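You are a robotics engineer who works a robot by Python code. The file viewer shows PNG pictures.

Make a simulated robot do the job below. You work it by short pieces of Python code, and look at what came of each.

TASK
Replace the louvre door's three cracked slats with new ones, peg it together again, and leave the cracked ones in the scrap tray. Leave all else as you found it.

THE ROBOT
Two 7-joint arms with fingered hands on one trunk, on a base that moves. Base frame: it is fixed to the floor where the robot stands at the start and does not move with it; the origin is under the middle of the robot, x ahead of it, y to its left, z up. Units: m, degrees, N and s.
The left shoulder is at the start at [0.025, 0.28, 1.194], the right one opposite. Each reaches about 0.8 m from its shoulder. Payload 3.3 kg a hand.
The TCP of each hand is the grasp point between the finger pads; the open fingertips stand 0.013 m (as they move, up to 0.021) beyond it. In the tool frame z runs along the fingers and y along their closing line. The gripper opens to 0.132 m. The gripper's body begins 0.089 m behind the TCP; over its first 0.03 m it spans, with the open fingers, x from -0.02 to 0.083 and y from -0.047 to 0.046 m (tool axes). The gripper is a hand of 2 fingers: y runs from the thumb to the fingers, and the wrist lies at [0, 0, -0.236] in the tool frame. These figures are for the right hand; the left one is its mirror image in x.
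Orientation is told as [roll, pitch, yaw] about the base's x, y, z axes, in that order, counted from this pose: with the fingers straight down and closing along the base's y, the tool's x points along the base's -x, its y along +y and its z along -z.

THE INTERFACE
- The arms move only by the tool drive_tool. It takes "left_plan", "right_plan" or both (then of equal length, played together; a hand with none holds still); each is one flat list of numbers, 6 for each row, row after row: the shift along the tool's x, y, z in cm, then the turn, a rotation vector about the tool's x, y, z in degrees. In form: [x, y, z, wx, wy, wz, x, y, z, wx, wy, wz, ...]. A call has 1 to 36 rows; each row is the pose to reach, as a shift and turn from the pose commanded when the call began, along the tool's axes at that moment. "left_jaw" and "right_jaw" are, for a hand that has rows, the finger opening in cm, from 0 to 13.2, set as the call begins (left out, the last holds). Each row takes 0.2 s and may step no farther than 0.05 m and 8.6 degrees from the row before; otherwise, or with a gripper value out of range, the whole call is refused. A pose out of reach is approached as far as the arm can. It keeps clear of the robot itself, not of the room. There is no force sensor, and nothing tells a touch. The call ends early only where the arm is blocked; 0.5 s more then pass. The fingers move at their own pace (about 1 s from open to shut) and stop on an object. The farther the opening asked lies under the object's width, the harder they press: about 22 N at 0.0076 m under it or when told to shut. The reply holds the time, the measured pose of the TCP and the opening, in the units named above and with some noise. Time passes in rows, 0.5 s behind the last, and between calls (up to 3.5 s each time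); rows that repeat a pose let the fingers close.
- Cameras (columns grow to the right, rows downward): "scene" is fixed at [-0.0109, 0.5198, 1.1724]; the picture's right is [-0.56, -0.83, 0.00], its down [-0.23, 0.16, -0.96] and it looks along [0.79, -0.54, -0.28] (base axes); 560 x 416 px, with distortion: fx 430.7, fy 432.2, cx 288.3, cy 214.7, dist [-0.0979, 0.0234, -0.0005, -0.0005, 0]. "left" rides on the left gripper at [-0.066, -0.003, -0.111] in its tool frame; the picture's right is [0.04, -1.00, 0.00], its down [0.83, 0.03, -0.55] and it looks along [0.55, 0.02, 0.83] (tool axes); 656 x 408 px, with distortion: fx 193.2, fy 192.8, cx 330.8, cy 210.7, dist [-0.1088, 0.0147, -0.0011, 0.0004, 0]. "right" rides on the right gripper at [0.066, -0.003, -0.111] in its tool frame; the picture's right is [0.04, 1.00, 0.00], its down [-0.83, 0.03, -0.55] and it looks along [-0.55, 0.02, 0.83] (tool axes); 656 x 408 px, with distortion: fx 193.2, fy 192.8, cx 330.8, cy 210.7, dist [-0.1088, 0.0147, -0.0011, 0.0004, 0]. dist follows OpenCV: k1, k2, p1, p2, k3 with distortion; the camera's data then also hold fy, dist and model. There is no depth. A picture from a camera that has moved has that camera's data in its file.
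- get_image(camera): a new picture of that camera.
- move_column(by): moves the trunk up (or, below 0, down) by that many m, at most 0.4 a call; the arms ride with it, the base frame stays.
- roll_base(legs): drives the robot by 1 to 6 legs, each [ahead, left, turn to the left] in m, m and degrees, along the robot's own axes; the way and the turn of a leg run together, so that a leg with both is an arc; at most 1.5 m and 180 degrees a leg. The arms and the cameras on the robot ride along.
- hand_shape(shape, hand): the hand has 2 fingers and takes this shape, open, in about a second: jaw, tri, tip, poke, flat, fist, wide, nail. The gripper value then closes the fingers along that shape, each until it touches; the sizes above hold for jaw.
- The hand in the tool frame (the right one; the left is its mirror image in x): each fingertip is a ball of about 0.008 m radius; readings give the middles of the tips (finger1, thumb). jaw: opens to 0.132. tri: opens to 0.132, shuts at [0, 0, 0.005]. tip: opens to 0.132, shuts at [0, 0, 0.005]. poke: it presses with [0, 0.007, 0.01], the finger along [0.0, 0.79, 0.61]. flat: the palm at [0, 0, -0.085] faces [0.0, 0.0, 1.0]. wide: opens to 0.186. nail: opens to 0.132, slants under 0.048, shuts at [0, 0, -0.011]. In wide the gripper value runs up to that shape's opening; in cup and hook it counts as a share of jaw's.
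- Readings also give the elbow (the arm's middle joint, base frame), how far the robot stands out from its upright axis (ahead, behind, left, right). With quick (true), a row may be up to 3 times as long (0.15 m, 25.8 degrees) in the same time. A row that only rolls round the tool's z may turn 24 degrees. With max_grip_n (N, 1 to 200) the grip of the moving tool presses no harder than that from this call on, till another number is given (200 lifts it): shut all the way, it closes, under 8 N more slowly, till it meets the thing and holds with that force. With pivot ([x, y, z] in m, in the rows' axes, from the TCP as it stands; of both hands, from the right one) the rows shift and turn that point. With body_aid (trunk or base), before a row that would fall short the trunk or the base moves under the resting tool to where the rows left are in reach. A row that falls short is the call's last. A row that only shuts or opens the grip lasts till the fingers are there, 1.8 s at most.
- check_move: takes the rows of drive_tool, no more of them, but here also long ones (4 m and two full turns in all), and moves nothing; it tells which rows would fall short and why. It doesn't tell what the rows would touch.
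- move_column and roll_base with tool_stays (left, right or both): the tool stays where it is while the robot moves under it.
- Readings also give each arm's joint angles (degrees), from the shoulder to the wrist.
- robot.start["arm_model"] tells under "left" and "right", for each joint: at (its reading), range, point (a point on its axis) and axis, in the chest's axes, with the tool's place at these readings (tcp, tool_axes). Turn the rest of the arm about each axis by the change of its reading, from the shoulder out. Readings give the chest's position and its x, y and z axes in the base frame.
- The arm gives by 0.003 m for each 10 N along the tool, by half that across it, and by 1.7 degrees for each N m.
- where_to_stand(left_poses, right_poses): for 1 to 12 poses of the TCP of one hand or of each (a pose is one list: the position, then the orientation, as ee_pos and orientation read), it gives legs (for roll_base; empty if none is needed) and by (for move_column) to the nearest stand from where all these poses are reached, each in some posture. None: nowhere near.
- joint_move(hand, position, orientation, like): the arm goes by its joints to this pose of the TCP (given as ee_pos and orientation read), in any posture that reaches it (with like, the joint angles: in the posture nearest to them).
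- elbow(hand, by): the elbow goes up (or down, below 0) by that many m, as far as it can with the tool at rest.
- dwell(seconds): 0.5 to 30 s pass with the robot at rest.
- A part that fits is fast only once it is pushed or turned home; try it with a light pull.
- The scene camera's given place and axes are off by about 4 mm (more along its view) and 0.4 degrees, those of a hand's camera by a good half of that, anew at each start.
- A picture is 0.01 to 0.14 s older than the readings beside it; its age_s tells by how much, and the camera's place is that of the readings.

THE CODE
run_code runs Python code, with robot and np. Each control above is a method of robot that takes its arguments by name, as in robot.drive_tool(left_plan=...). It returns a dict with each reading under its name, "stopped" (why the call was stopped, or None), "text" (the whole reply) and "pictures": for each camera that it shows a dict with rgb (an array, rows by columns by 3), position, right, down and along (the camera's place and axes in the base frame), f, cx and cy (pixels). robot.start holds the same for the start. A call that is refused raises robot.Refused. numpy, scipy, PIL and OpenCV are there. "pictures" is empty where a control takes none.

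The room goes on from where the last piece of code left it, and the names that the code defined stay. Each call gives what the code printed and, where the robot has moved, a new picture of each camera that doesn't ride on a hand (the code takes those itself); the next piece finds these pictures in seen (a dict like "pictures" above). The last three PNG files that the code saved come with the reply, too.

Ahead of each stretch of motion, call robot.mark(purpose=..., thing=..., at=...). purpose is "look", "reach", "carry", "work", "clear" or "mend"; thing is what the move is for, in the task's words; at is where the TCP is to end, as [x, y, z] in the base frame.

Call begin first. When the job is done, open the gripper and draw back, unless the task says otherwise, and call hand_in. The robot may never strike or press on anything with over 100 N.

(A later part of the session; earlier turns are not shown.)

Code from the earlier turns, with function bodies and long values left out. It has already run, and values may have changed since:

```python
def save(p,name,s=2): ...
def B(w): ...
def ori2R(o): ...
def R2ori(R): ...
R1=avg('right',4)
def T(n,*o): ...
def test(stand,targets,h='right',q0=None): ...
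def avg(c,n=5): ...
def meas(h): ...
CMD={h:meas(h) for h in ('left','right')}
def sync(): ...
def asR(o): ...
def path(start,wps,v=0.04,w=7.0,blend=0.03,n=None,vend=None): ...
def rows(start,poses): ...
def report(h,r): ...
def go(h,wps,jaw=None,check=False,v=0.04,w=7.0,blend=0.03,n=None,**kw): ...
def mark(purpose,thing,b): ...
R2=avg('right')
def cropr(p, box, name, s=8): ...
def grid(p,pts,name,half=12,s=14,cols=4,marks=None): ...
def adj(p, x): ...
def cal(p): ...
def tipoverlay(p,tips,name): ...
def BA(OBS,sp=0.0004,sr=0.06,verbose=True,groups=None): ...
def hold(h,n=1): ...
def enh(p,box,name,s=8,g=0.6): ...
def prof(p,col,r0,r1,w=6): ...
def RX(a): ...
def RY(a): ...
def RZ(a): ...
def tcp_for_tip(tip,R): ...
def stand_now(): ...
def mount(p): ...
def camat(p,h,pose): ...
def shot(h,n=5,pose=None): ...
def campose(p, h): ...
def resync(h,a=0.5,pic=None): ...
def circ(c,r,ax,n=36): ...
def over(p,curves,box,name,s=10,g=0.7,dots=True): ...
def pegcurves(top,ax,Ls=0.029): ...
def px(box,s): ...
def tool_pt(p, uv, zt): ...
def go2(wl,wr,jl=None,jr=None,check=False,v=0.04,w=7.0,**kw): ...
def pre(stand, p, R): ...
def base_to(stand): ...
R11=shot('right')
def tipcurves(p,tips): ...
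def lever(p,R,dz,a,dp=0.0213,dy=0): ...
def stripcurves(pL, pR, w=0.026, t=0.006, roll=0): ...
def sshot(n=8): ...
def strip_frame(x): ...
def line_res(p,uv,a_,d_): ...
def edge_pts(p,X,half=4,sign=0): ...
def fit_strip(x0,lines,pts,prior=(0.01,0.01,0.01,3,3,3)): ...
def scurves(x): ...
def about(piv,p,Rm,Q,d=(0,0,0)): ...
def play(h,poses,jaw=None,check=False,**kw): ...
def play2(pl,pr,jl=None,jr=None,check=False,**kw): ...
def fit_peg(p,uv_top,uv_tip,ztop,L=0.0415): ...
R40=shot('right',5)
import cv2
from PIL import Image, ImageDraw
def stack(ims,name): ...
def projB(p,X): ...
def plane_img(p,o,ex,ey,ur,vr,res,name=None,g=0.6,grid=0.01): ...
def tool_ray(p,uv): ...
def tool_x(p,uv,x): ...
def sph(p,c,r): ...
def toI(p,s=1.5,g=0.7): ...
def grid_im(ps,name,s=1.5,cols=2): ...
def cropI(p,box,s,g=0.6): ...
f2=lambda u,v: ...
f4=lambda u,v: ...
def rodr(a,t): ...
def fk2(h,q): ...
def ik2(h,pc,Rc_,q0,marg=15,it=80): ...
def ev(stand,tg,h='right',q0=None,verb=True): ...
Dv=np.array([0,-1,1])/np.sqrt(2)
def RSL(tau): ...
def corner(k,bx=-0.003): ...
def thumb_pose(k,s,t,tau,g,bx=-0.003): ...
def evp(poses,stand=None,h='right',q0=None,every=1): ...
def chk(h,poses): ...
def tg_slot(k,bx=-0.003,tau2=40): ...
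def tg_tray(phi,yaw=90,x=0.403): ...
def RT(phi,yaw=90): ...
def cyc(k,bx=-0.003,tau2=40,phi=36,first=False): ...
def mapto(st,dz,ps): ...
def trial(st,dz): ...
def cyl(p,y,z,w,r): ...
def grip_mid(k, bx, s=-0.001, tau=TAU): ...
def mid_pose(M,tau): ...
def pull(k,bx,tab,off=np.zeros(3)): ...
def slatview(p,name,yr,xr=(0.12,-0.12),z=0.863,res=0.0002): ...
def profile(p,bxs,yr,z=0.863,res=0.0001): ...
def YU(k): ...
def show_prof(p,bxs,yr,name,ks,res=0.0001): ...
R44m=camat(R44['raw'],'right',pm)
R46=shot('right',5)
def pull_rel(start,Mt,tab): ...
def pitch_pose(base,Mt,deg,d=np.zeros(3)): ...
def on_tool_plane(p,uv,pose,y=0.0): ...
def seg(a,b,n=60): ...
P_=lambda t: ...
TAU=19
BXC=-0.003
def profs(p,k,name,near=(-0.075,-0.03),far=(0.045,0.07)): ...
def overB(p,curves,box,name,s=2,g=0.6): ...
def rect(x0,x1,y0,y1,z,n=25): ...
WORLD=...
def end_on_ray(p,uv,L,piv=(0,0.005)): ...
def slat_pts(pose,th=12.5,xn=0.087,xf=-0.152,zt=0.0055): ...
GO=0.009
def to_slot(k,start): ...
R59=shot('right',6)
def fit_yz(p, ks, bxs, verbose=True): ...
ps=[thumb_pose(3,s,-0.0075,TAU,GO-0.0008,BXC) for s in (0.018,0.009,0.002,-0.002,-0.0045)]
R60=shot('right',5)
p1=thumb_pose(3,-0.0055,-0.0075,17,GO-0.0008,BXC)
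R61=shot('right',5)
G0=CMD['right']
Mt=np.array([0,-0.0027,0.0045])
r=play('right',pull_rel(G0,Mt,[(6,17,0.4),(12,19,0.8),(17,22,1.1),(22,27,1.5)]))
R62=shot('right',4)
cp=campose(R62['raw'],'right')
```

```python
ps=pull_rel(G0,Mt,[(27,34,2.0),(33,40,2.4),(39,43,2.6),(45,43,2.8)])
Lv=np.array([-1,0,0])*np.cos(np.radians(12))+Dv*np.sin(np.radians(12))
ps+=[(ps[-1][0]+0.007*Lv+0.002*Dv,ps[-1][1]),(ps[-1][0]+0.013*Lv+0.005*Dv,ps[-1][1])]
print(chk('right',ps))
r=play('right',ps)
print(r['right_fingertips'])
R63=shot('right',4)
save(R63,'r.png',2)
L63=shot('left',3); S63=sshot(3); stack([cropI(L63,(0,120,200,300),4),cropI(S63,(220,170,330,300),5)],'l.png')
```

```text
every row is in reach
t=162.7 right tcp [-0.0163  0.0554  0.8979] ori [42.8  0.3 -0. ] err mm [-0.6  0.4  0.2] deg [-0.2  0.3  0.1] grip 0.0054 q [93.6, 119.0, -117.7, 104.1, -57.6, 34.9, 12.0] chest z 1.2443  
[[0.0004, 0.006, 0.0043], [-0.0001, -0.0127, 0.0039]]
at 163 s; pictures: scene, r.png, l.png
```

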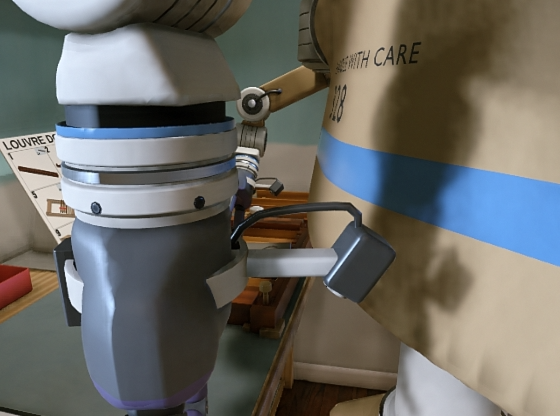

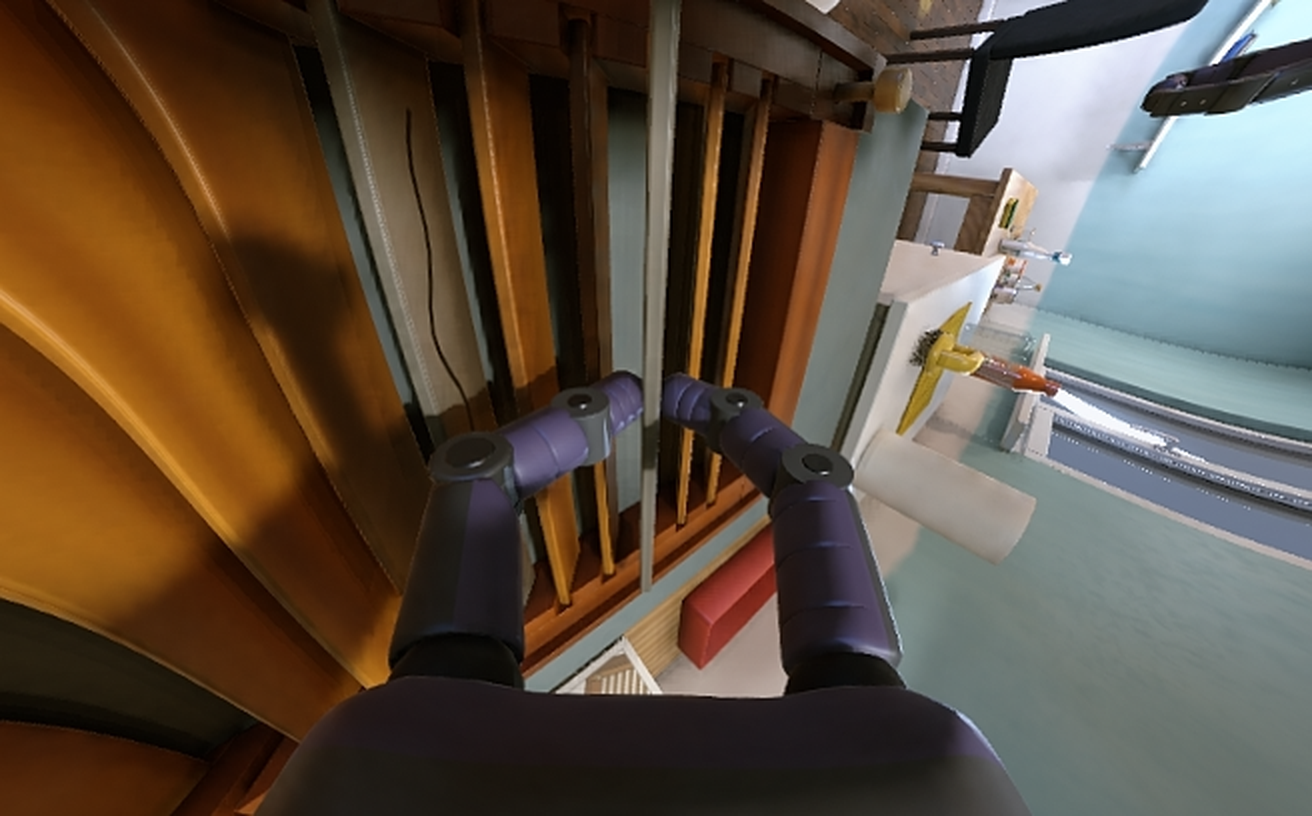

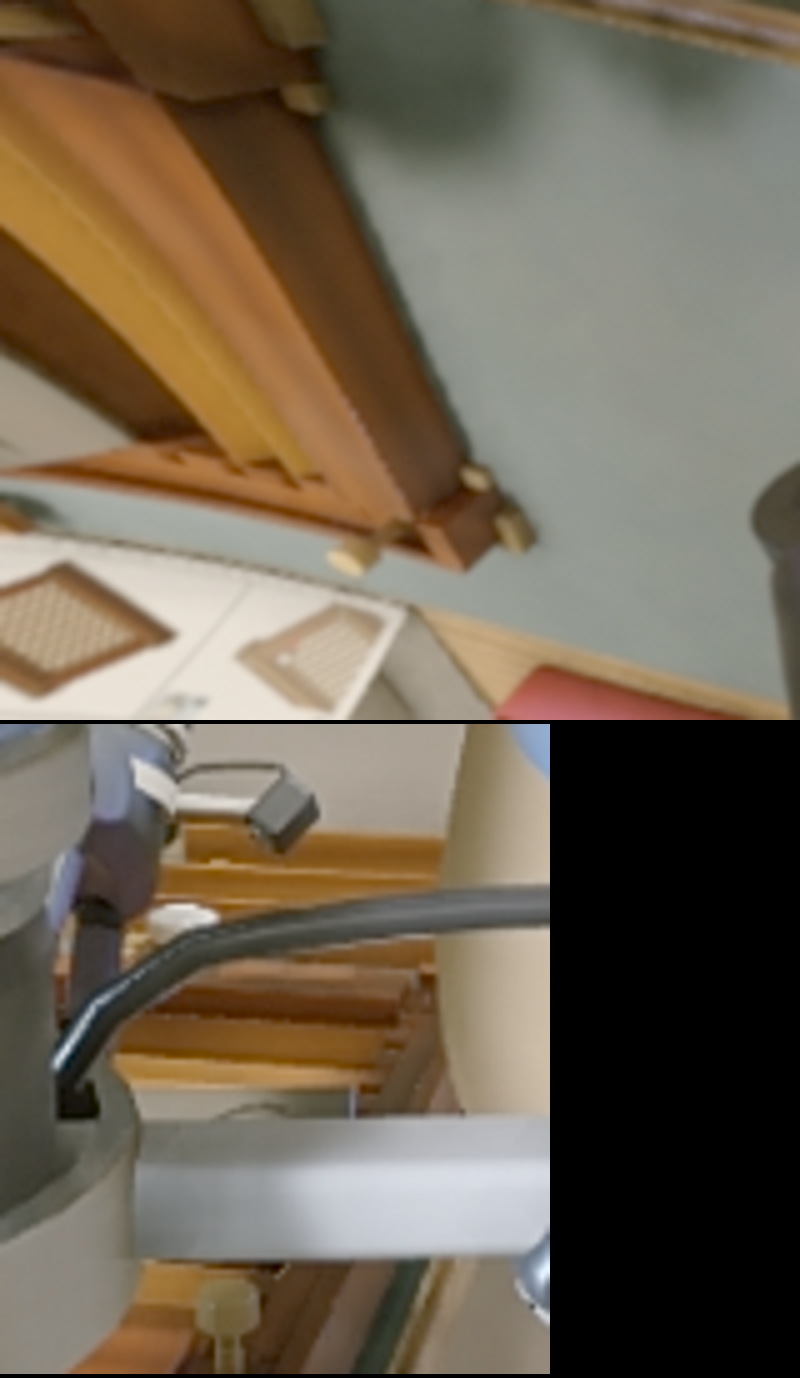

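```python
e=end_on_ray(R63,np.array([646,590])/2,0.119,(0,-0.001)); print(e)
th=np.degrees(np.arctan2(-(e[0][2]+0.001),-e[0][0])); print(th)
T('near top',(S63,px((220,170,330,300),5)(352,1090-724)),(R63,np.array([666,2])/2))
print(on_tool_plane(S63,px((220,170,330,300),5)(352,1090-724),CMD['right'],-0.001))
SP=lambda q: slat_pts(q,th,0.119,-0.119,-0.001)
print(SP(CMD['right']))
def to_tray(start,th,zf,y=0.3115,x=0.399):
    RTb=RT(36)@RY(th); p0,R0_=start
    wps=[(p0+np.array([0.01,0.005,0.04]),R0_),(np.array([0.17,(p0[1]+y)/2,0.952]),RY(-18)@ori2R((12,0,50))@RY(th*0.5)),(np.array([0.355,y,0.925]),RTb),(np.array([x-0.005,y,0.893]),RTb),(np.array([x,y,zf]),RTb)]
    return path(start,wps,v=0.042,w=7.8)
pp=to_tray(CMD['right'],th,0.859); print(len(pp),chk('right',pp))
for q_ in pp: print(np.round(q_[0],3),np.round(SP(q_)[[1,3]],3).tolist())
```

```text
[array([-0.1188, -0.0024,  0.0054]), array([ 0.0568, -0.0014, -0.1056])]
-3.0836604944703048
near top [-0.1247  0.0476  0.9023] [[-5.4, 1.0], [-0.5, -33.0]]
[ 0.119  -0.001  -0.0108]
[[-0.1345  0.0503  0.9031]
 [-0.1361  0.0721  0.8798]
 [ 0.1032  0.0582  0.8938]
 [ 0.1016  0.08    0.8704]]
20 every row is in reach
[-0.011  0.057  0.917] [[-0.131, 0.075, 0.899], [0.106, 0.082, 0.89]]
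[-0.     0.064  0.934] [[-0.121, 0.077, 0.912], [0.117, 0.092, 0.908]]
[0.022 0.08  0.94 ] [[-0.097, 0.08, 0.911], [0.138, 0.116, 0.92]]
[0.043 0.094 0.942] [[-0.074, 0.081, 0.905], [0.156, 0.139, 0.926]]
[0.063 0.108 0.943] [[-0.05, 0.083, 0.901], [0.172, 0.162, 0.931]]
[0.083 0.122 0.945] [[-0.024, 0.084, 0.898], [0.188, 0.185, 0.935]]
[0.104 0.137 0.947] [[0.004, 0.085, 0.897], [0.203, 0.208, 0.938]]
[0.124 0.151 0.948] [[0.032, 0.088, 0.896], [0.218, 0.23, 0.94]]
[0.144 0.165 0.95 ] [[0.062, 0.09, 0.897], [0.231, 0.252, 0.942]]
[0.168 0.182 0.951] [[0.096, 0.096, 0.899], [0.247, 0.275, 0.941]]
[0.191 0.198 0.949] [[0.131, 0.104, 0.898], [0.263, 0.298, 0.939]]
[0.219 0.217 0.945] [[0.171, 0.115, 0.895], [0.281, 0.322, 0.935]]
[0.246 0.236 0.941] [[0.213, 0.128, 0.894], [0.3, 0.346, 0.929]]
[0.274 0.256 0.937] [[0.254, 0.142, 0.893], [0.319, 0.369, 0.923]]
[0.302 0.275 0.933] [[0.295, 0.158, 0.895], [0.338, 0.391, 0.916]]
[0.33  0.294 0.929] [[0.337, 0.176, 0.897], [0.356, 0.412, 0.908]]
[0.36  0.309 0.919] [[0.379, 0.19, 0.894], [0.379, 0.428, 0.894]]
[0.389 0.312 0.894] [[0.407, 0.192, 0.869], [0.407, 0.43, 0.869]]
[0.397 0.312 0.871] [[0.415, 0.192, 0.846], [0.415, 0.43, 0.846]]
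[0.399 0.312 0.859] [[0.417, 0.192, 0.834], [0.417, 0.43, 0.834]]
at 163 s; pictures: scene
```

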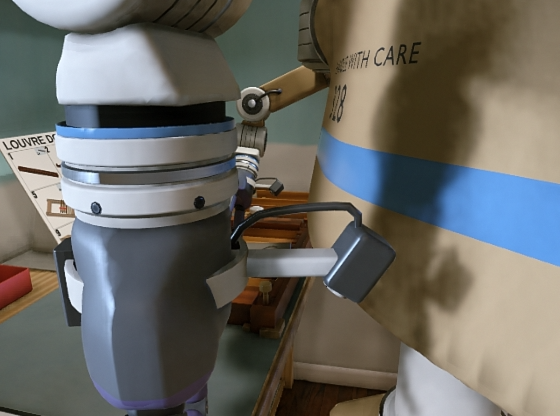

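```python
pp=to_tray(CMD['right'],-3.8,0.859)
mark('carry','cracked slat 3 to the scrap tray',pp[-1][0])
r=play('right',pp,max_grip_n=12)
R64=shot('right',2); RTb=CMD['right'][1]
mark('clear','cracked slat 3 in the scrap tray',(0.375,0.305,0.905))
r=play('right',[CMD['right']]+[(np.array([0.393,0.3115,0.872]),RTb),(np.array([0.375,0.305,0.905]),RTb)],jaw=2.0)
print(r['right_fingertips'])
R65=shot('right',3); grid_im([R64,R65],'r.png')
```

```text
t=167.2 right tcp [0.3987 0.3115 0.8568] ori [-35.7  -3.2  92.4] err mm [-0.3  0.  -2.2] deg [0.1 0.4 0.1] grip 0.0042 q [80.5, 27.4, -109.8, 43.2, -38.2, -12.0, -45.9] chest z 1.2438  
t=169.0 right tcp [0.3758 0.3047 0.9031] ori [-35.8  -3.2  92.4] err mm [ 0.8 -0.3 -1.9] deg [0.1 0.3 0.1] grip 0.0207 q [87.4, 36.8, -107.4, 63.7, -46.1, -20.4, -40.4] chest z 1.2438  
[[-0.0001, 0.018, 0.0051], [0.0003, -0.0197, 0.0057]]
at 169 s; pictures: scene, r.png
```

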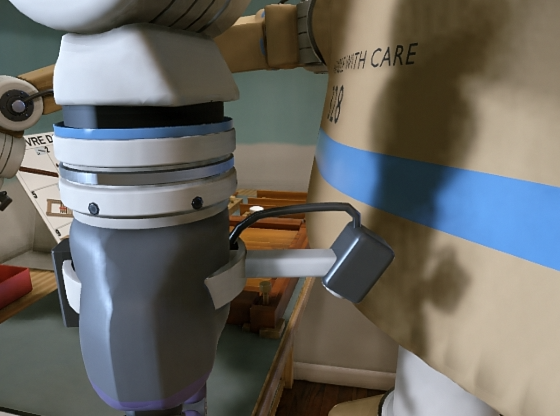

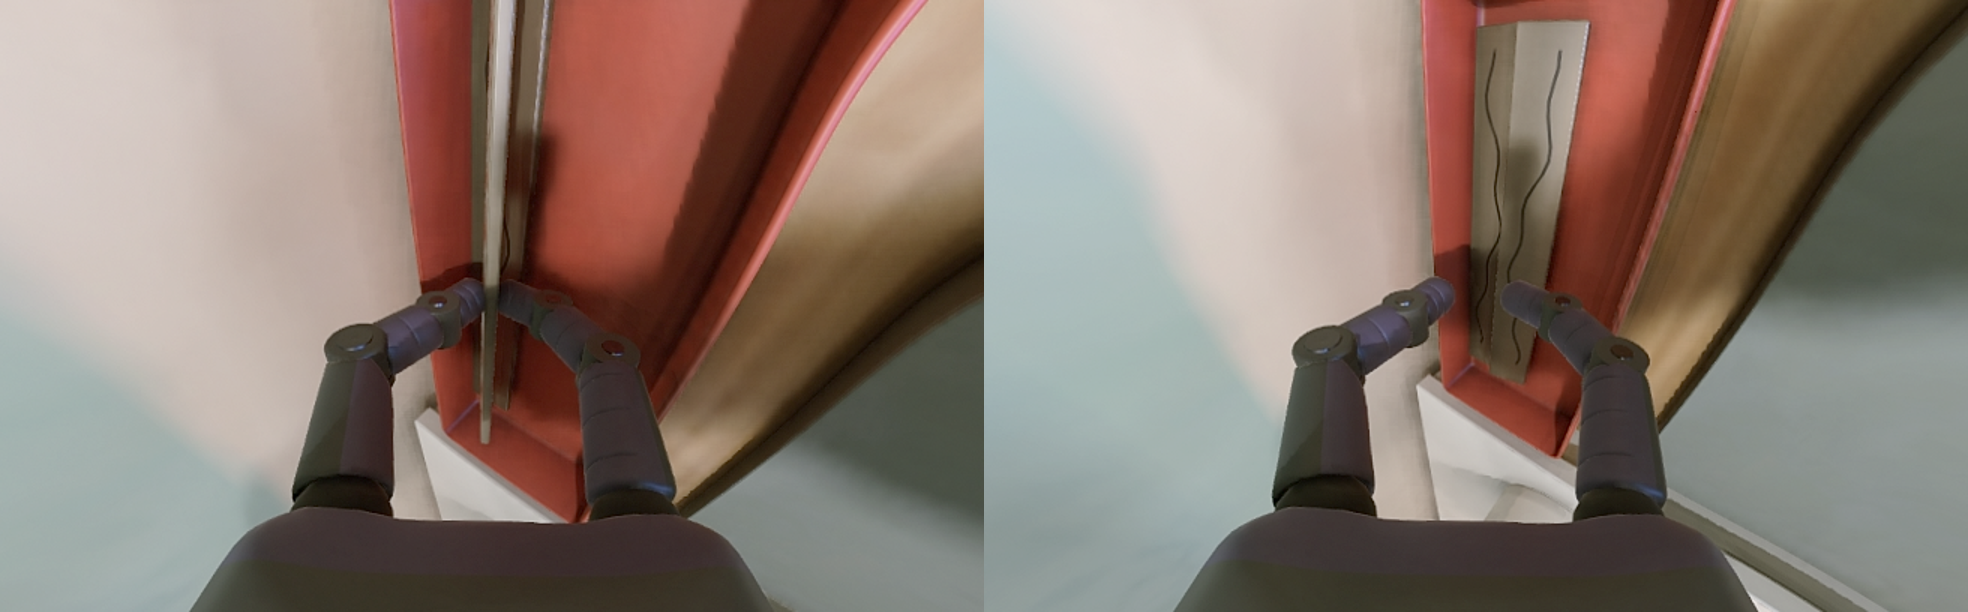

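```python
TAU=17
pp,hv=to_slot(6,CMD['right']); print(len(pp))
gp=thumb_pose(6,-0.0055,-0.0075,TAU,GO-0.0008,BXC)
TAB=[(6,17,0.4),(12,19,0.8),(17,22,1.1),(22,27,1.5),(27,34,2.0),(33,40,2.4),(39,43,2.6),(45,43,2.8)]
pu=pull_rel(gp,Mt,TAB); last=(pu[-1][0]+0.013*Lv+0.005*Dv,pu[-1][1])
print(chk('right',pp+[gp]+pu+[last]))
tt=to_tray(last,-3.8,0.863)
print(chk('right',pp[1::2]+[gp]+pu[1::2]+[last]+tt))
```

```text
16
every row is in reach
every row is in reach
at 169 s; pictures: scene
```

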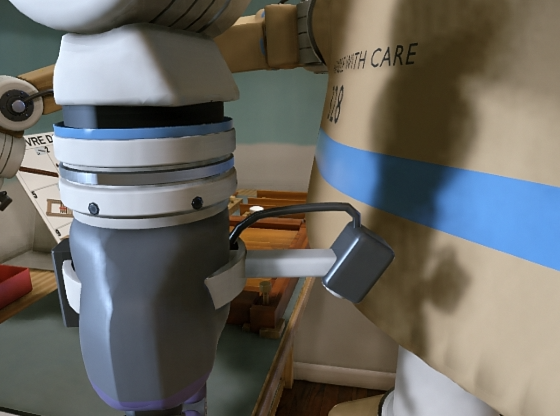

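```python
mark('reach','cracked slat 6',gp[0])
r=play('right',pp,jaw=GO*100)
print(r['right_fingertips'])
R66=shot('right',6)
cp=campose(R66['raw'],'right'); print(cp[0]-CMD['right'][0])
x=fit_yz(R66,[2,4,5,6,7],np.arange(-0.075,-0.03,0.002))
profs(R66,6,'a.png'); save(R66,'r.png',2)
```

```text
t=173.4 right tcp [-0.002  -0.0197  0.8782] ori [16.8  0.4 -0.4] err mm [ 1.   0.6 -3.2] deg [-0.2  0.4 -0.2] grip 0.0091 q [83.2, 115.7, -105.4, 108.9, -62.8, 12.1, 18.6] chest z 1.2471  
[[0.0002, 0.0131, 0.0051], [-0.0001, -0.0127, 0.0045]]
[ 0.0017  0.0005 -0.0006]
offs [-1.6 -2.  -2.4 -2.5 -2.4] res [ 0.1  0.  -0.2 -0.1  0.2] dy,dz mm [ 2.68 -0.77]
at 173 s; pictures: scene, a.png, r.png
```

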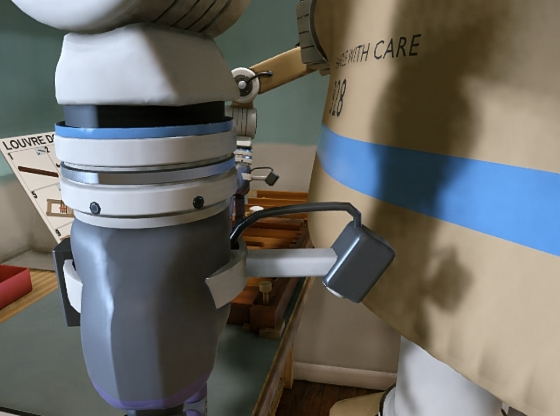

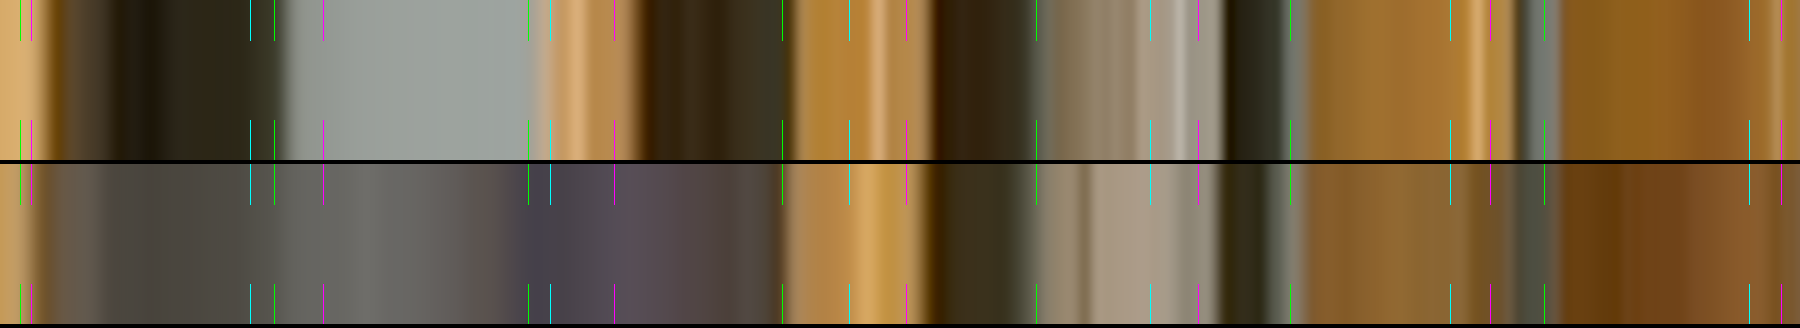

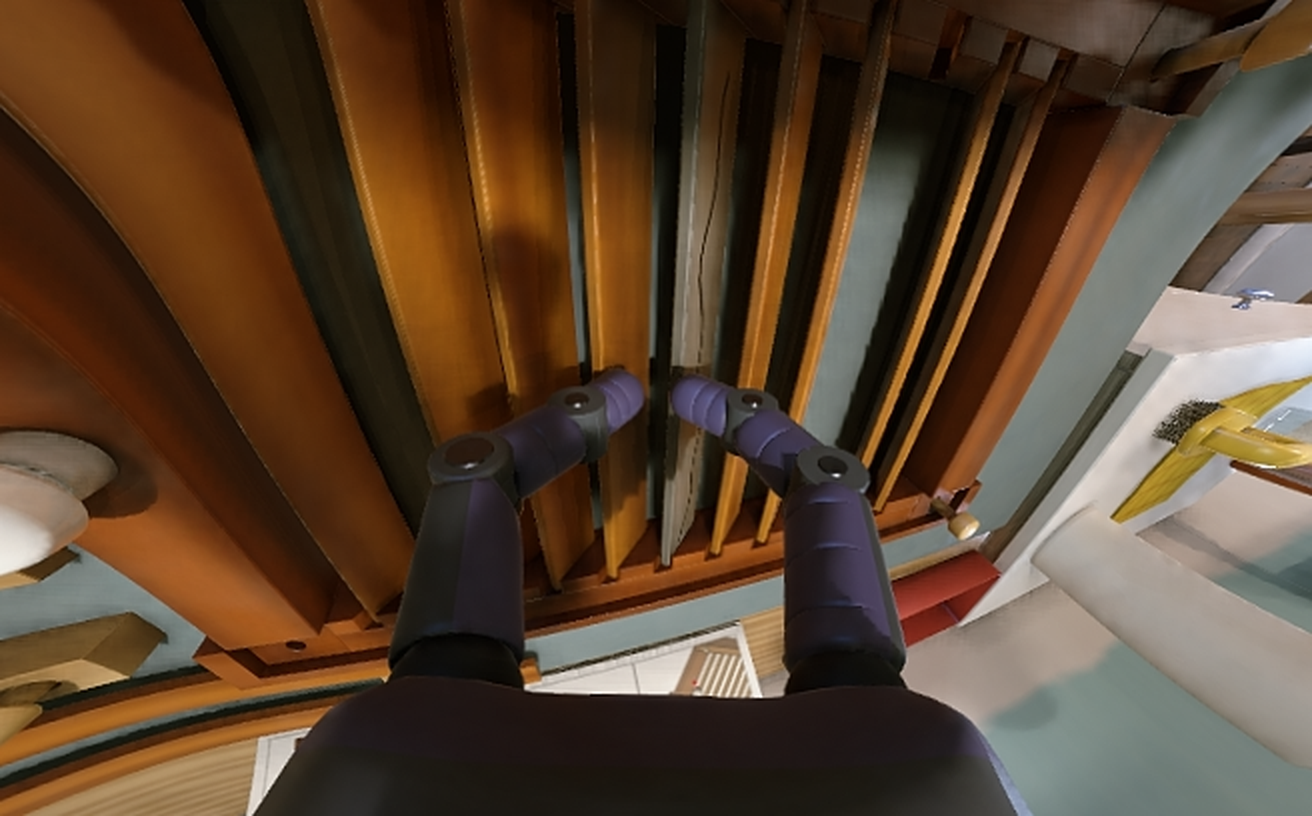

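```python
CMD['right']=(CMD['right'][0]+np.array([0.001,0.0022,-0.0006]),CMD['right'][1])
ps=[thumb_pose(6,s,-0.0077,TAU,GO-0.0008,BXC) for s in (0.018,0.009,0.002,-0.003,-0.0055)]
r=play('right',ps)
R67=shot('right',5)
cp=campose(R67['raw'],'right'); print(cp[0]-CMD['right'][0])
fit_yz(R67,[2,4,5,6,7],np.arange(-0.075,-0.035,0.002))
enh(R67,(250,150,430,260),'c.png',s=9,g=0.6)
```

```text
t=174.8 right tcp [-0.0034 -0.001   0.8606] ori [16.2  0.3 -0.4] err mm [-0.4 -3.5  2.3] deg [-0.8  0.3 -0.2] grip 0.0091 q [83.8, 113.2, -110.8, 111.4, -57.5, 8.0, 22.3] chest z 1.248  
[-0.0005 -0.0009  0.0022]
offs [-0.6 -1.1 -0.6  0.5  0.8] res [ 0.5 -0.6 -0.5  0.3  0.3] dy,dz mm [-0.45  1.13]
at 175 s; pictures: scene, c.png
```

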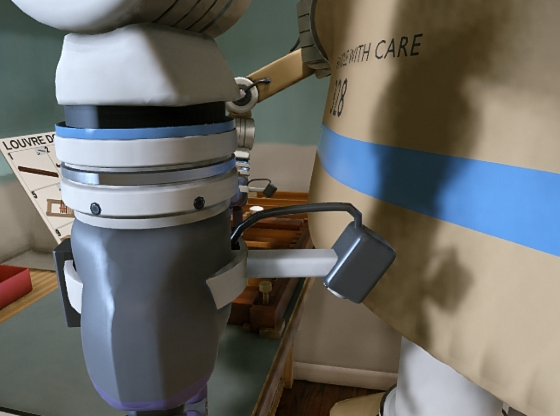

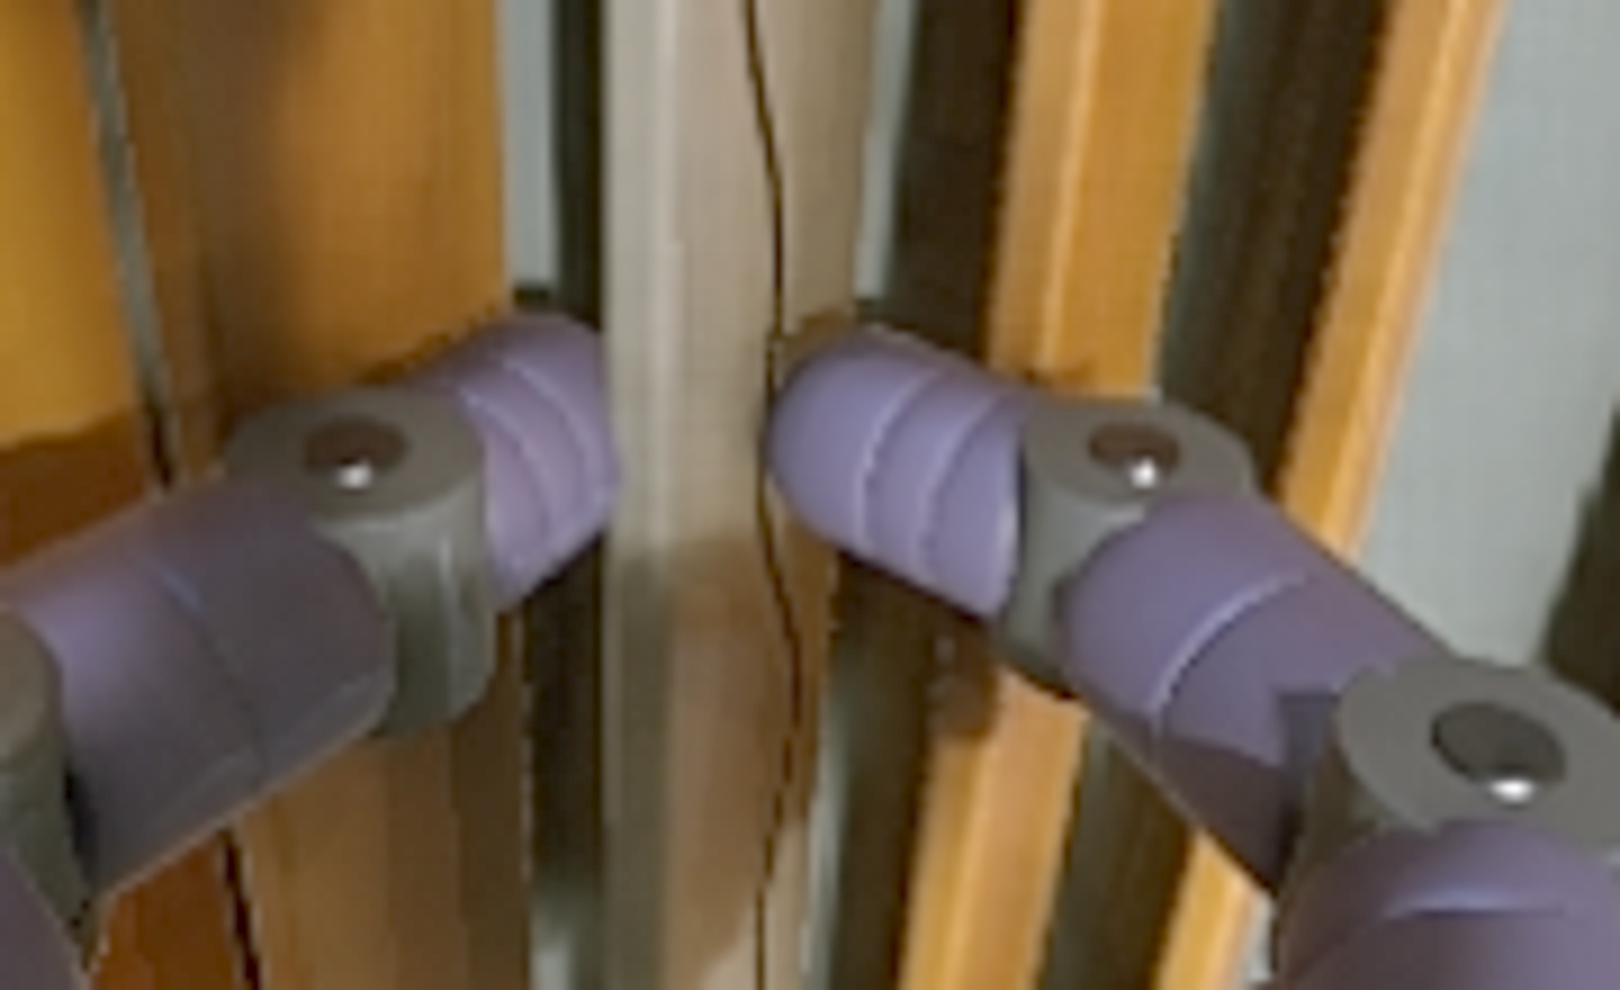

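```python
r=play('right',[CMD['right']]*3,jaw=0,max_grip_n=8)
print(r['right_fingertips'])
G0=CMD['right']
ft=np.array(r['right_fingertips']); print(ft[0,1]-ft[1,1])
if 0.017<ft[0,1]-ft[1,1]<0.0235:
    pu=pull_rel(G0,Mt,TAB); pu+=[(pu[-1][0]+0.007*Lv+0.002*Dv,pu[-1][1]),(pu[-1][0]+0.013*Lv+0.005*Dv,pu[-1][1])]
    mark('work','cracked slat 6 out of its slots',pu[-1][0])
    r=play('right',pu); print(r['right_fingertips'])
R68=shot('right',4); save(R68,'r.png',2)
S68=sshot(3); cropI(S68,(220,170,330,300),6).save('s.png')
```

```text
t=176.0 right tcp [-0.001  -0.0004  0.8596] ori [16.3  0.4 -0.2] err mm [ 2.  -2.9  1.3] deg [-0.7  0.4 -0.1] grip 0.0063 q [83.8, 113.2, -111.0, 111.3, -57.3, 8.1, 22.2] chest z 1.2479  
[[-0.0002, 0.0083, 0.0041], [-0.0004, -0.0111, 0.0038]]
0.0194
t=178.3 right tcp [-0.0143 -0.0378  0.898 ] ori [43.   0.2 -0.1] err mm [ 1.3 -2.6  0.4] deg [0.  0.2 0. ] grip 0.006 q [78.6, 111.1, -116.0, 79.1, -57.6, 53.8, -5.5] chest z 1.2457  
[[0.0001, 0.0069, 0.0037], [0.0005, -0.0107, 0.0036]]
at 178 s; pictures: scene, r.png, s.png
```

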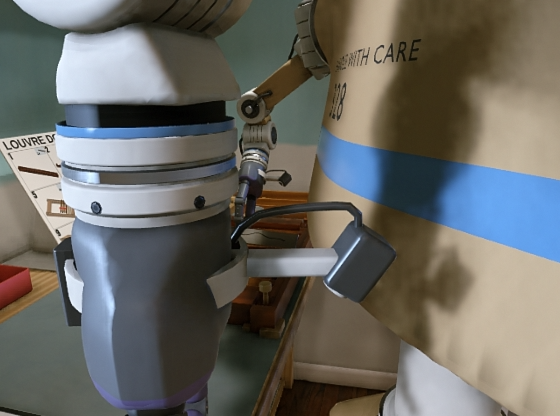

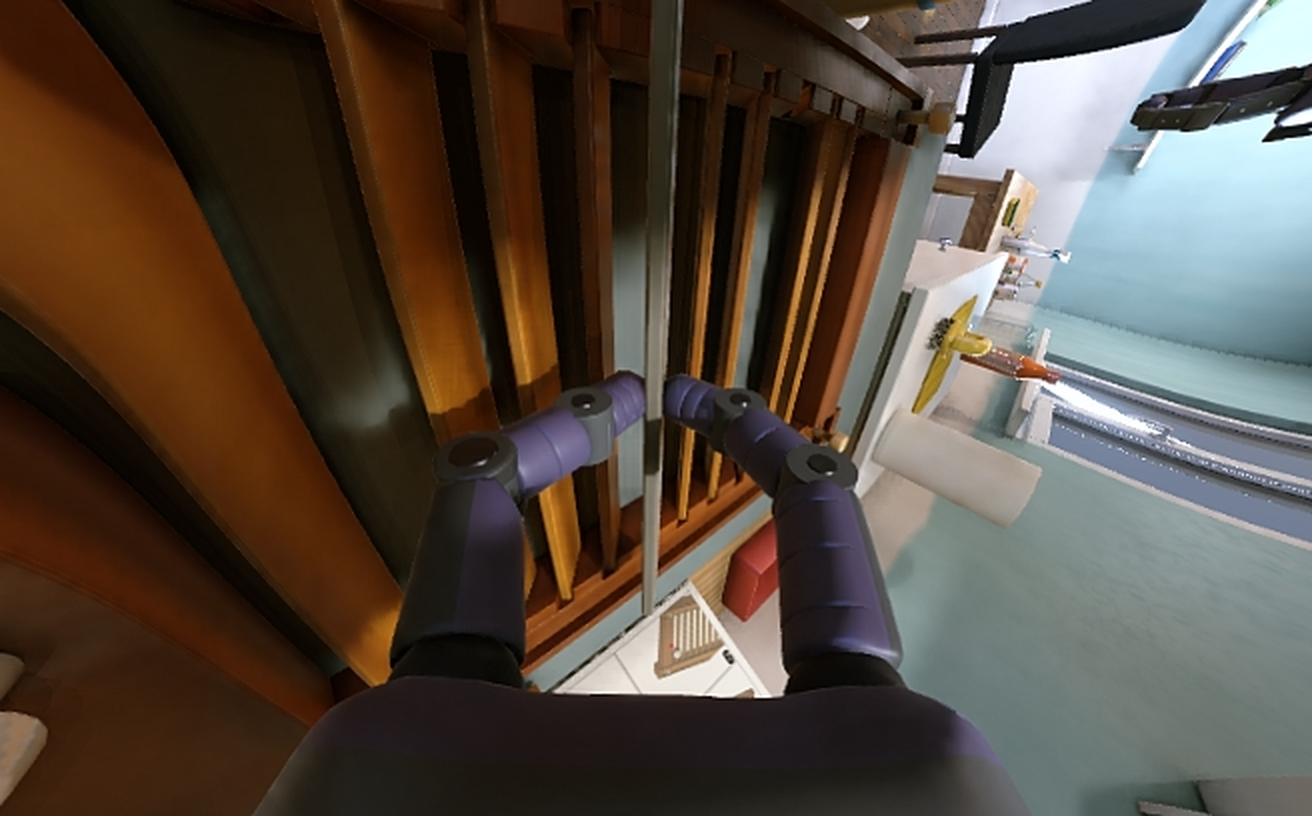

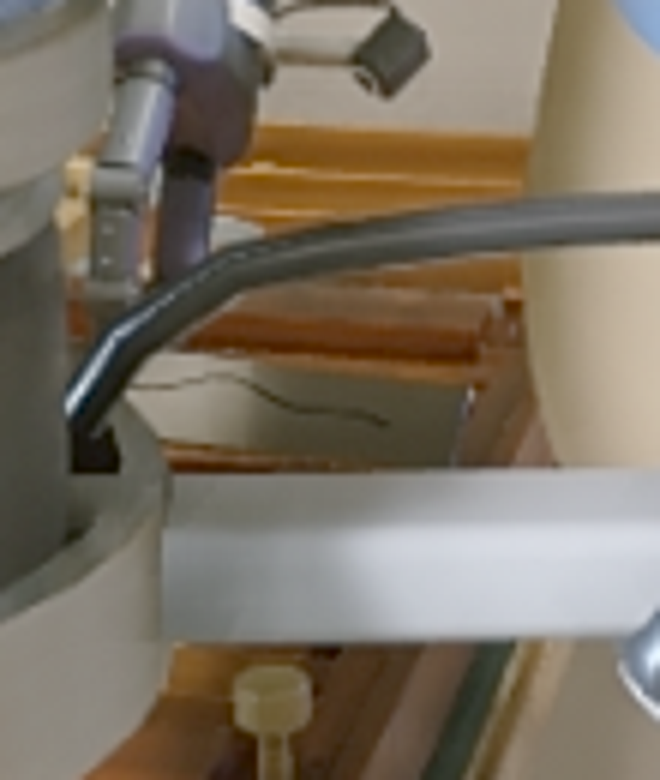

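```python
e=end_on_ray(R68,np.array([648,614])/2,0.119,(0,-0.001)); print(e)
act=(CMD['right'][0]+np.array([0.001,-0.002,0.0004]),CMD['right'][1])
nt=on_tool_plane(S68,px((220,170,330,300),6)(470,386),act,-0.001); print(nt)
th=np.degrees(np.arctan2(nt[2]-e[0][2],nt[0]-e[0][0])); print(th)
SP=lambda q: slat_pts(q,th,0.119,-0.119,-0.002)
print(SP(act))
CMD['right']=act
pp=to_tray(CMD['right'],th,0.861); print(len(pp),chk('right',pp))
for q_ in pp: print(np.round(q_[0],3),np.round(SP(q_)[[1,3]],3).tolist())
```

```text
[array([-0.1188, -0.001 , -0.0082]), array([ 0.0562, -0.0013, -0.1059])]
[ 0.1201 -0.001   0.0037]
2.8510240157250153
[[-0.1336 -0.0341  0.8951]
 [-0.132  -0.0123  0.8717]
 [ 0.104  -0.043   0.9038]
 [ 0.1057 -0.0212  0.8804]]
20 every row is in reach
[-0.01  -0.035  0.917] [[-0.127, -0.01, 0.891], [0.111, -0.019, 0.9]]
[ 0.001 -0.026  0.935] [[-0.116, -0.006, 0.905], [0.121, -0.007, 0.919]]
[ 0.023 -0.005  0.94 ] [[-0.094, 0.002, 0.903], [0.142, 0.024, 0.93]]
[0.043 0.014 0.942] [[-0.071, 0.008, 0.898], [0.159, 0.053, 0.936]]
[0.063 0.033 0.943] [[-0.047, 0.014, 0.894], [0.175, 0.083, 0.94]]
[0.083 0.053 0.945] [[-0.022, 0.019, 0.891], [0.191, 0.112, 0.944]]
[0.103 0.072 0.947] [[0.005, 0.026, 0.89], [0.205, 0.141, 0.947]]
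[0.123 0.092 0.948] [[0.033, 0.032, 0.89], [0.219, 0.169, 0.949]]
[0.144 0.111 0.95 ] [[0.063, 0.04, 0.892], [0.231, 0.197, 0.95]]
[0.166 0.133 0.951] [[0.095, 0.05, 0.894], [0.246, 0.226, 0.949]]
[0.189 0.156 0.949] [[0.13, 0.063, 0.894], [0.261, 0.255, 0.946]]
[0.217 0.181 0.945] [[0.17, 0.081, 0.892], [0.28, 0.287, 0.941]]
[0.245 0.208 0.941] [[0.211, 0.101, 0.891], [0.299, 0.318, 0.934]]
[0.273 0.234 0.937] [[0.252, 0.122, 0.892], [0.317, 0.348, 0.927]]
[0.301 0.26  0.933] [[0.294, 0.144, 0.894], [0.336, 0.377, 0.919]]
[0.329 0.287 0.929] [[0.334, 0.168, 0.897], [0.355, 0.405, 0.91]]
[0.358 0.308 0.92 ] [[0.376, 0.189, 0.896], [0.376, 0.427, 0.896]]
[0.388 0.312 0.896] [[0.405, 0.192, 0.871], [0.405, 0.43, 0.871]]
[0.397 0.312 0.873] [[0.415, 0.192, 0.849], [0.415, 0.43, 0.849]]
[0.399 0.312 0.861] [[0.417, 0.192, 0.837], [0.417, 0.43, 0.837]]
at 178 s; pictures: scene
```

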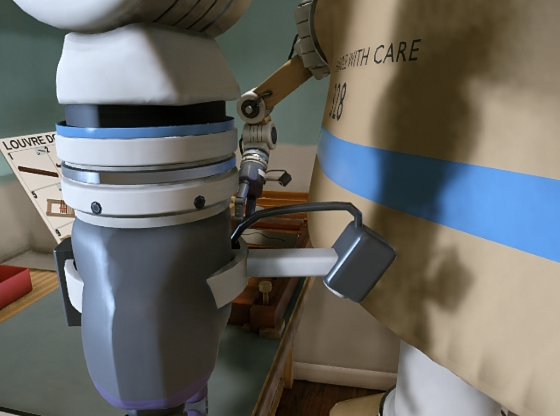

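```python
pp=to_tray(CMD['right'],th,0.859)
mark('carry','cracked slat 6 to the scrap tray',pp[-1][0])
r=play('right',pp,max_grip_n=12)
R69=shot('right',2); RTb=CMD['right'][1]
mark('clear','cracked slat 6 in the scrap tray',(0.375,0.305,0.905))
r=play('right',[CMD['right']]+[(np.array([0.393,0.3115,0.872]),RTb),(np.array([0.375,0.305,0.905]),RTb)],jaw=2.0)
print(r['right_fingertips'])
R70=shot('right',3); stack([toI(R69,1.5),overB(R70,WORLD[:4],(0,0,656,408),None,s=2)],'r.png')
```

```text
t=182.9 right tcp [0.3997 0.3115 0.8558] ori [-35.9   2.2  88.2] err mm [ 0.7  0.  -3.2] deg [ 0.1  0.1 -0.1] grip 0.0061 q [79.4, 18.3, -112.8, 30.8, -43.0, -11.6, -43.9] chest z 1.2483  
t=185.3 right tcp [0.3742 0.3042 0.9042] ori [-35.9   2.2  88.2] err mm [-0.8 -0.8 -0.8] deg [ 0.1  0.1 -0.1] grip 0.0201 q [87.7, 29.9, -109.6, 57.7, -52.1, -22.5, -35.6] chest z 1.2483  
[[-0.0006, 0.0177, 0.0048], [0.0007, -0.0185, 0.0049]]
at 185 s; pictures: scene, r.png
```

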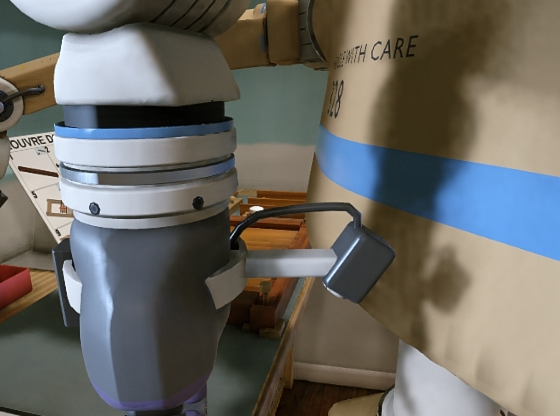

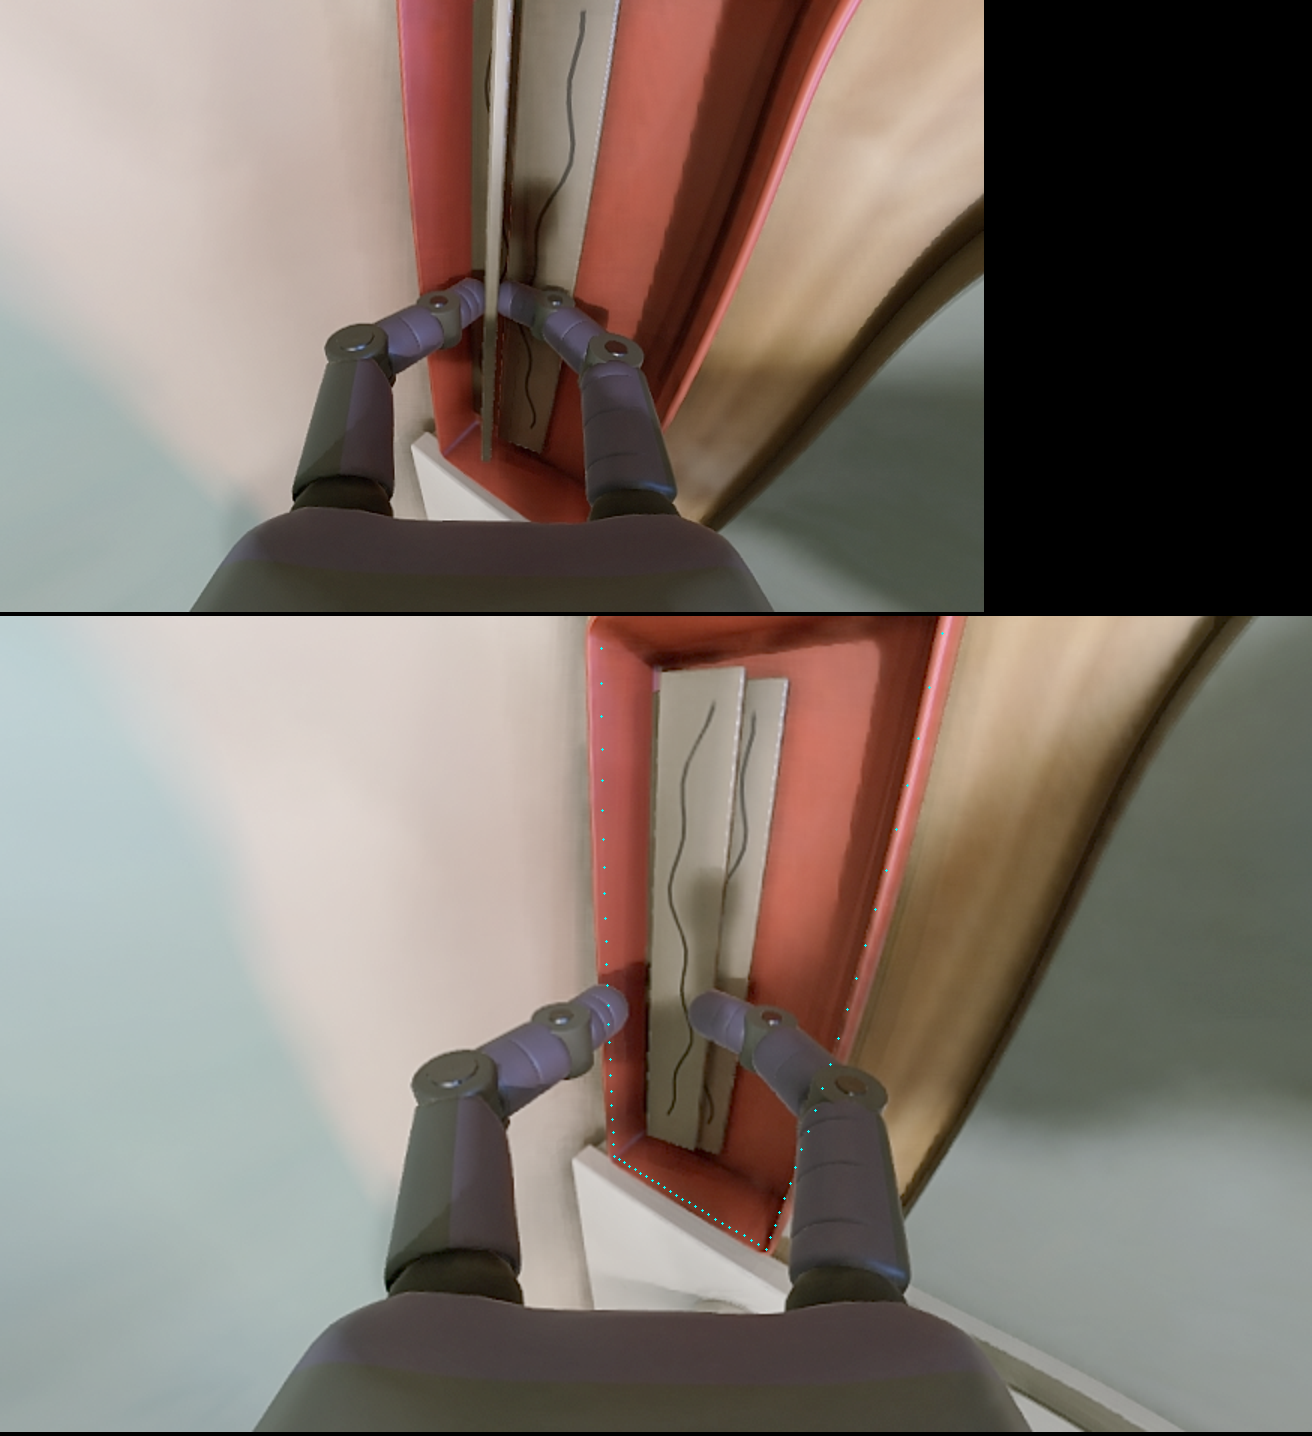

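```python
ims=[plane_img(p,(0,0,0.863),(0,1,0),(1,0,0),(-0.28,-0.60),(0.13,-0.18),0.0005,grid=0.02) for p in (R2,R11,R40,R1)]
I=Image.new('RGB',(1290,1250))
for k,im in enumerate(ims): I.paste(im,((k%2)*645,(k//2)*625))
I.save('a.png')
```

```text
at 185 s; pictures: a.png
```

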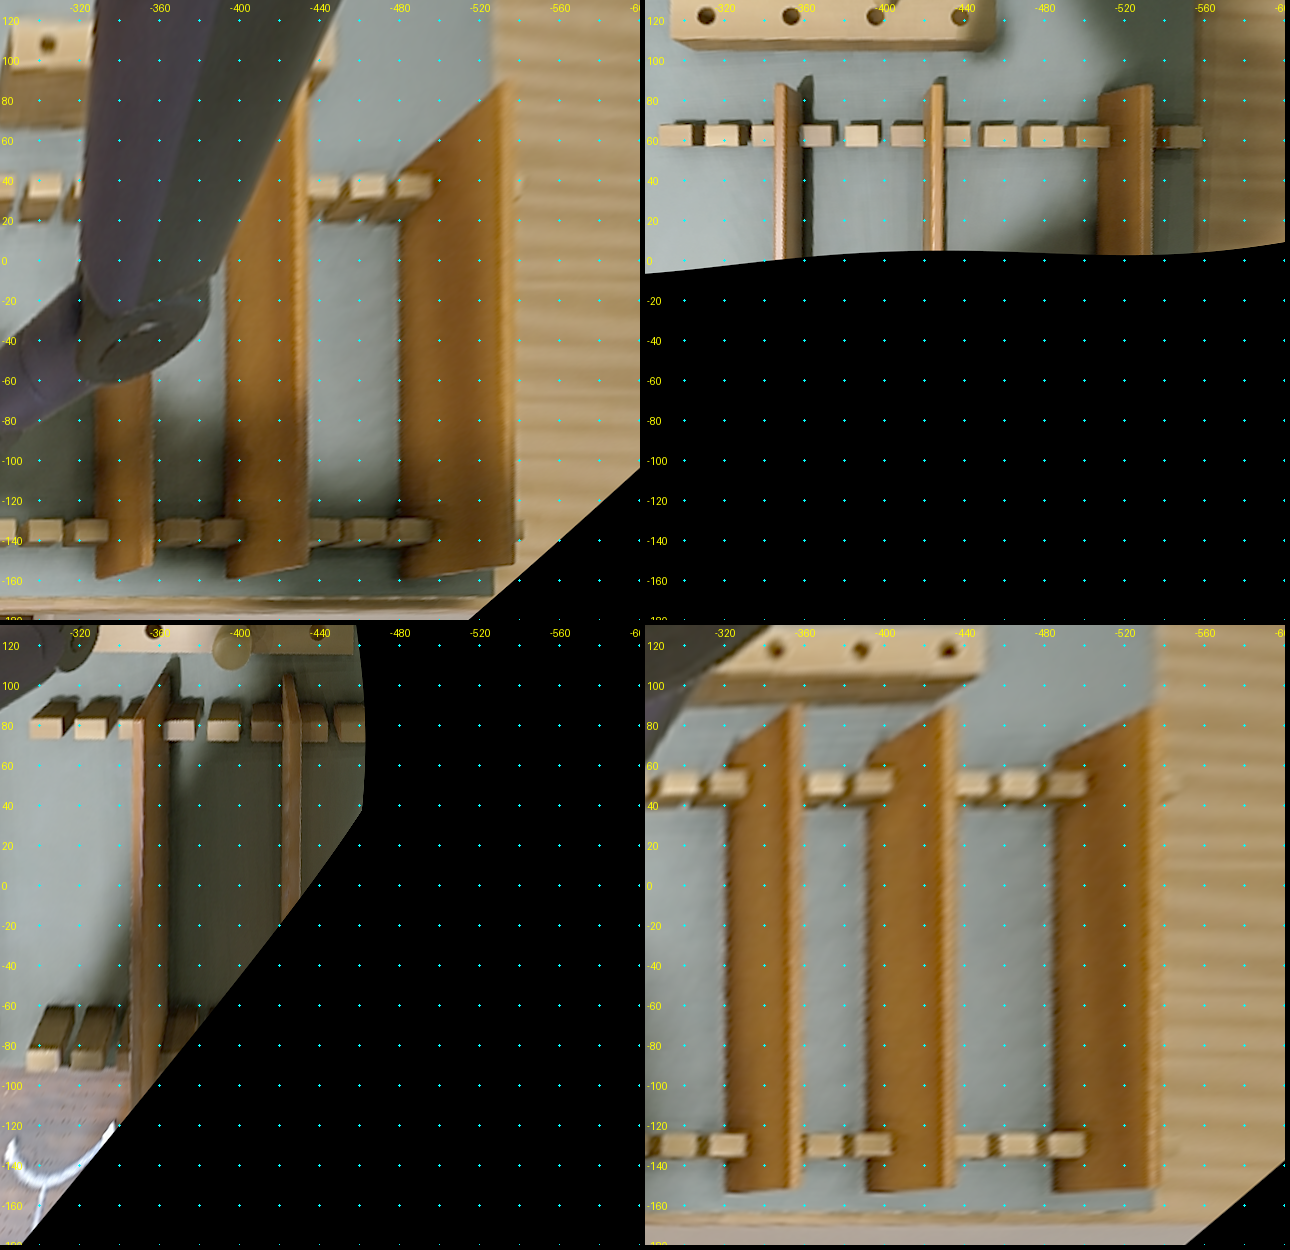

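```python
STB=(-0.351,0.043,8.15)
RV=ori2R((0,0,0)); RK=[-0.349,-0.4275,-0.530]; GX=-0.0545; SX=-0.027
hovR=(np.array([GX,RK[0],0.925]),RV)
prep=pre(STB,hovR[0],hovR[1]); print(prep[0],R2ori(prep[1]))
pp=path(CMD['right'],[(np.array([0.33,0.27,0.93]),None),prep],v=0.042,w=7.8); print(len(pp),chk('right',pp))
def ncyc(i,k,sx=SX,t2=41):
    y=YU(k)
    return [(np.array([GX,RK[i],0.885]),RV),(np.array([GX,RK[i],0.865]),RV),(np.array([GX,RK[i],0.935]),RV),(np.array([sx,min(y-0.03,-0.15),0.945]),RSL(30)),(np.array([sx,y-0.03,0.905]),RSL(43)),(np.array([sx,y-0.017,0.877]),RSL(t2)),(np.array([sx,y-0.02,0.89]),RSL(20)),(np.array([-0.003,y,0.868]),RSL(20)),(np.array([sx,y-0.03,0.925]),RSL(15)),(np.array([GX,-0.3,0.925]),RV)]
for st in (STB,(-0.36,0.0,4)):
    print(chk('right',[prep]+mapto(st,0,ncyc(0,6)+ncyc(1,3)+ncyc(2,10,-0.034,36))))
```

```text
[0.0401 0.126  0.925 ] [ 0.  0. 18.]
14 every row is in reach
right hand would fall short: row 14, 16, 17, 18, 19, 20, 21, 24, 25, 29 (row 14: joint 5 at its end (1 is at the shoulder); short by 0.021 m and 0.0 degrees; another posture of the arm reaches the last pose; with body_aid the robot looks for a place from which the rows are in reach)
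every row is in reach
at 185 s; pictures: scene
```

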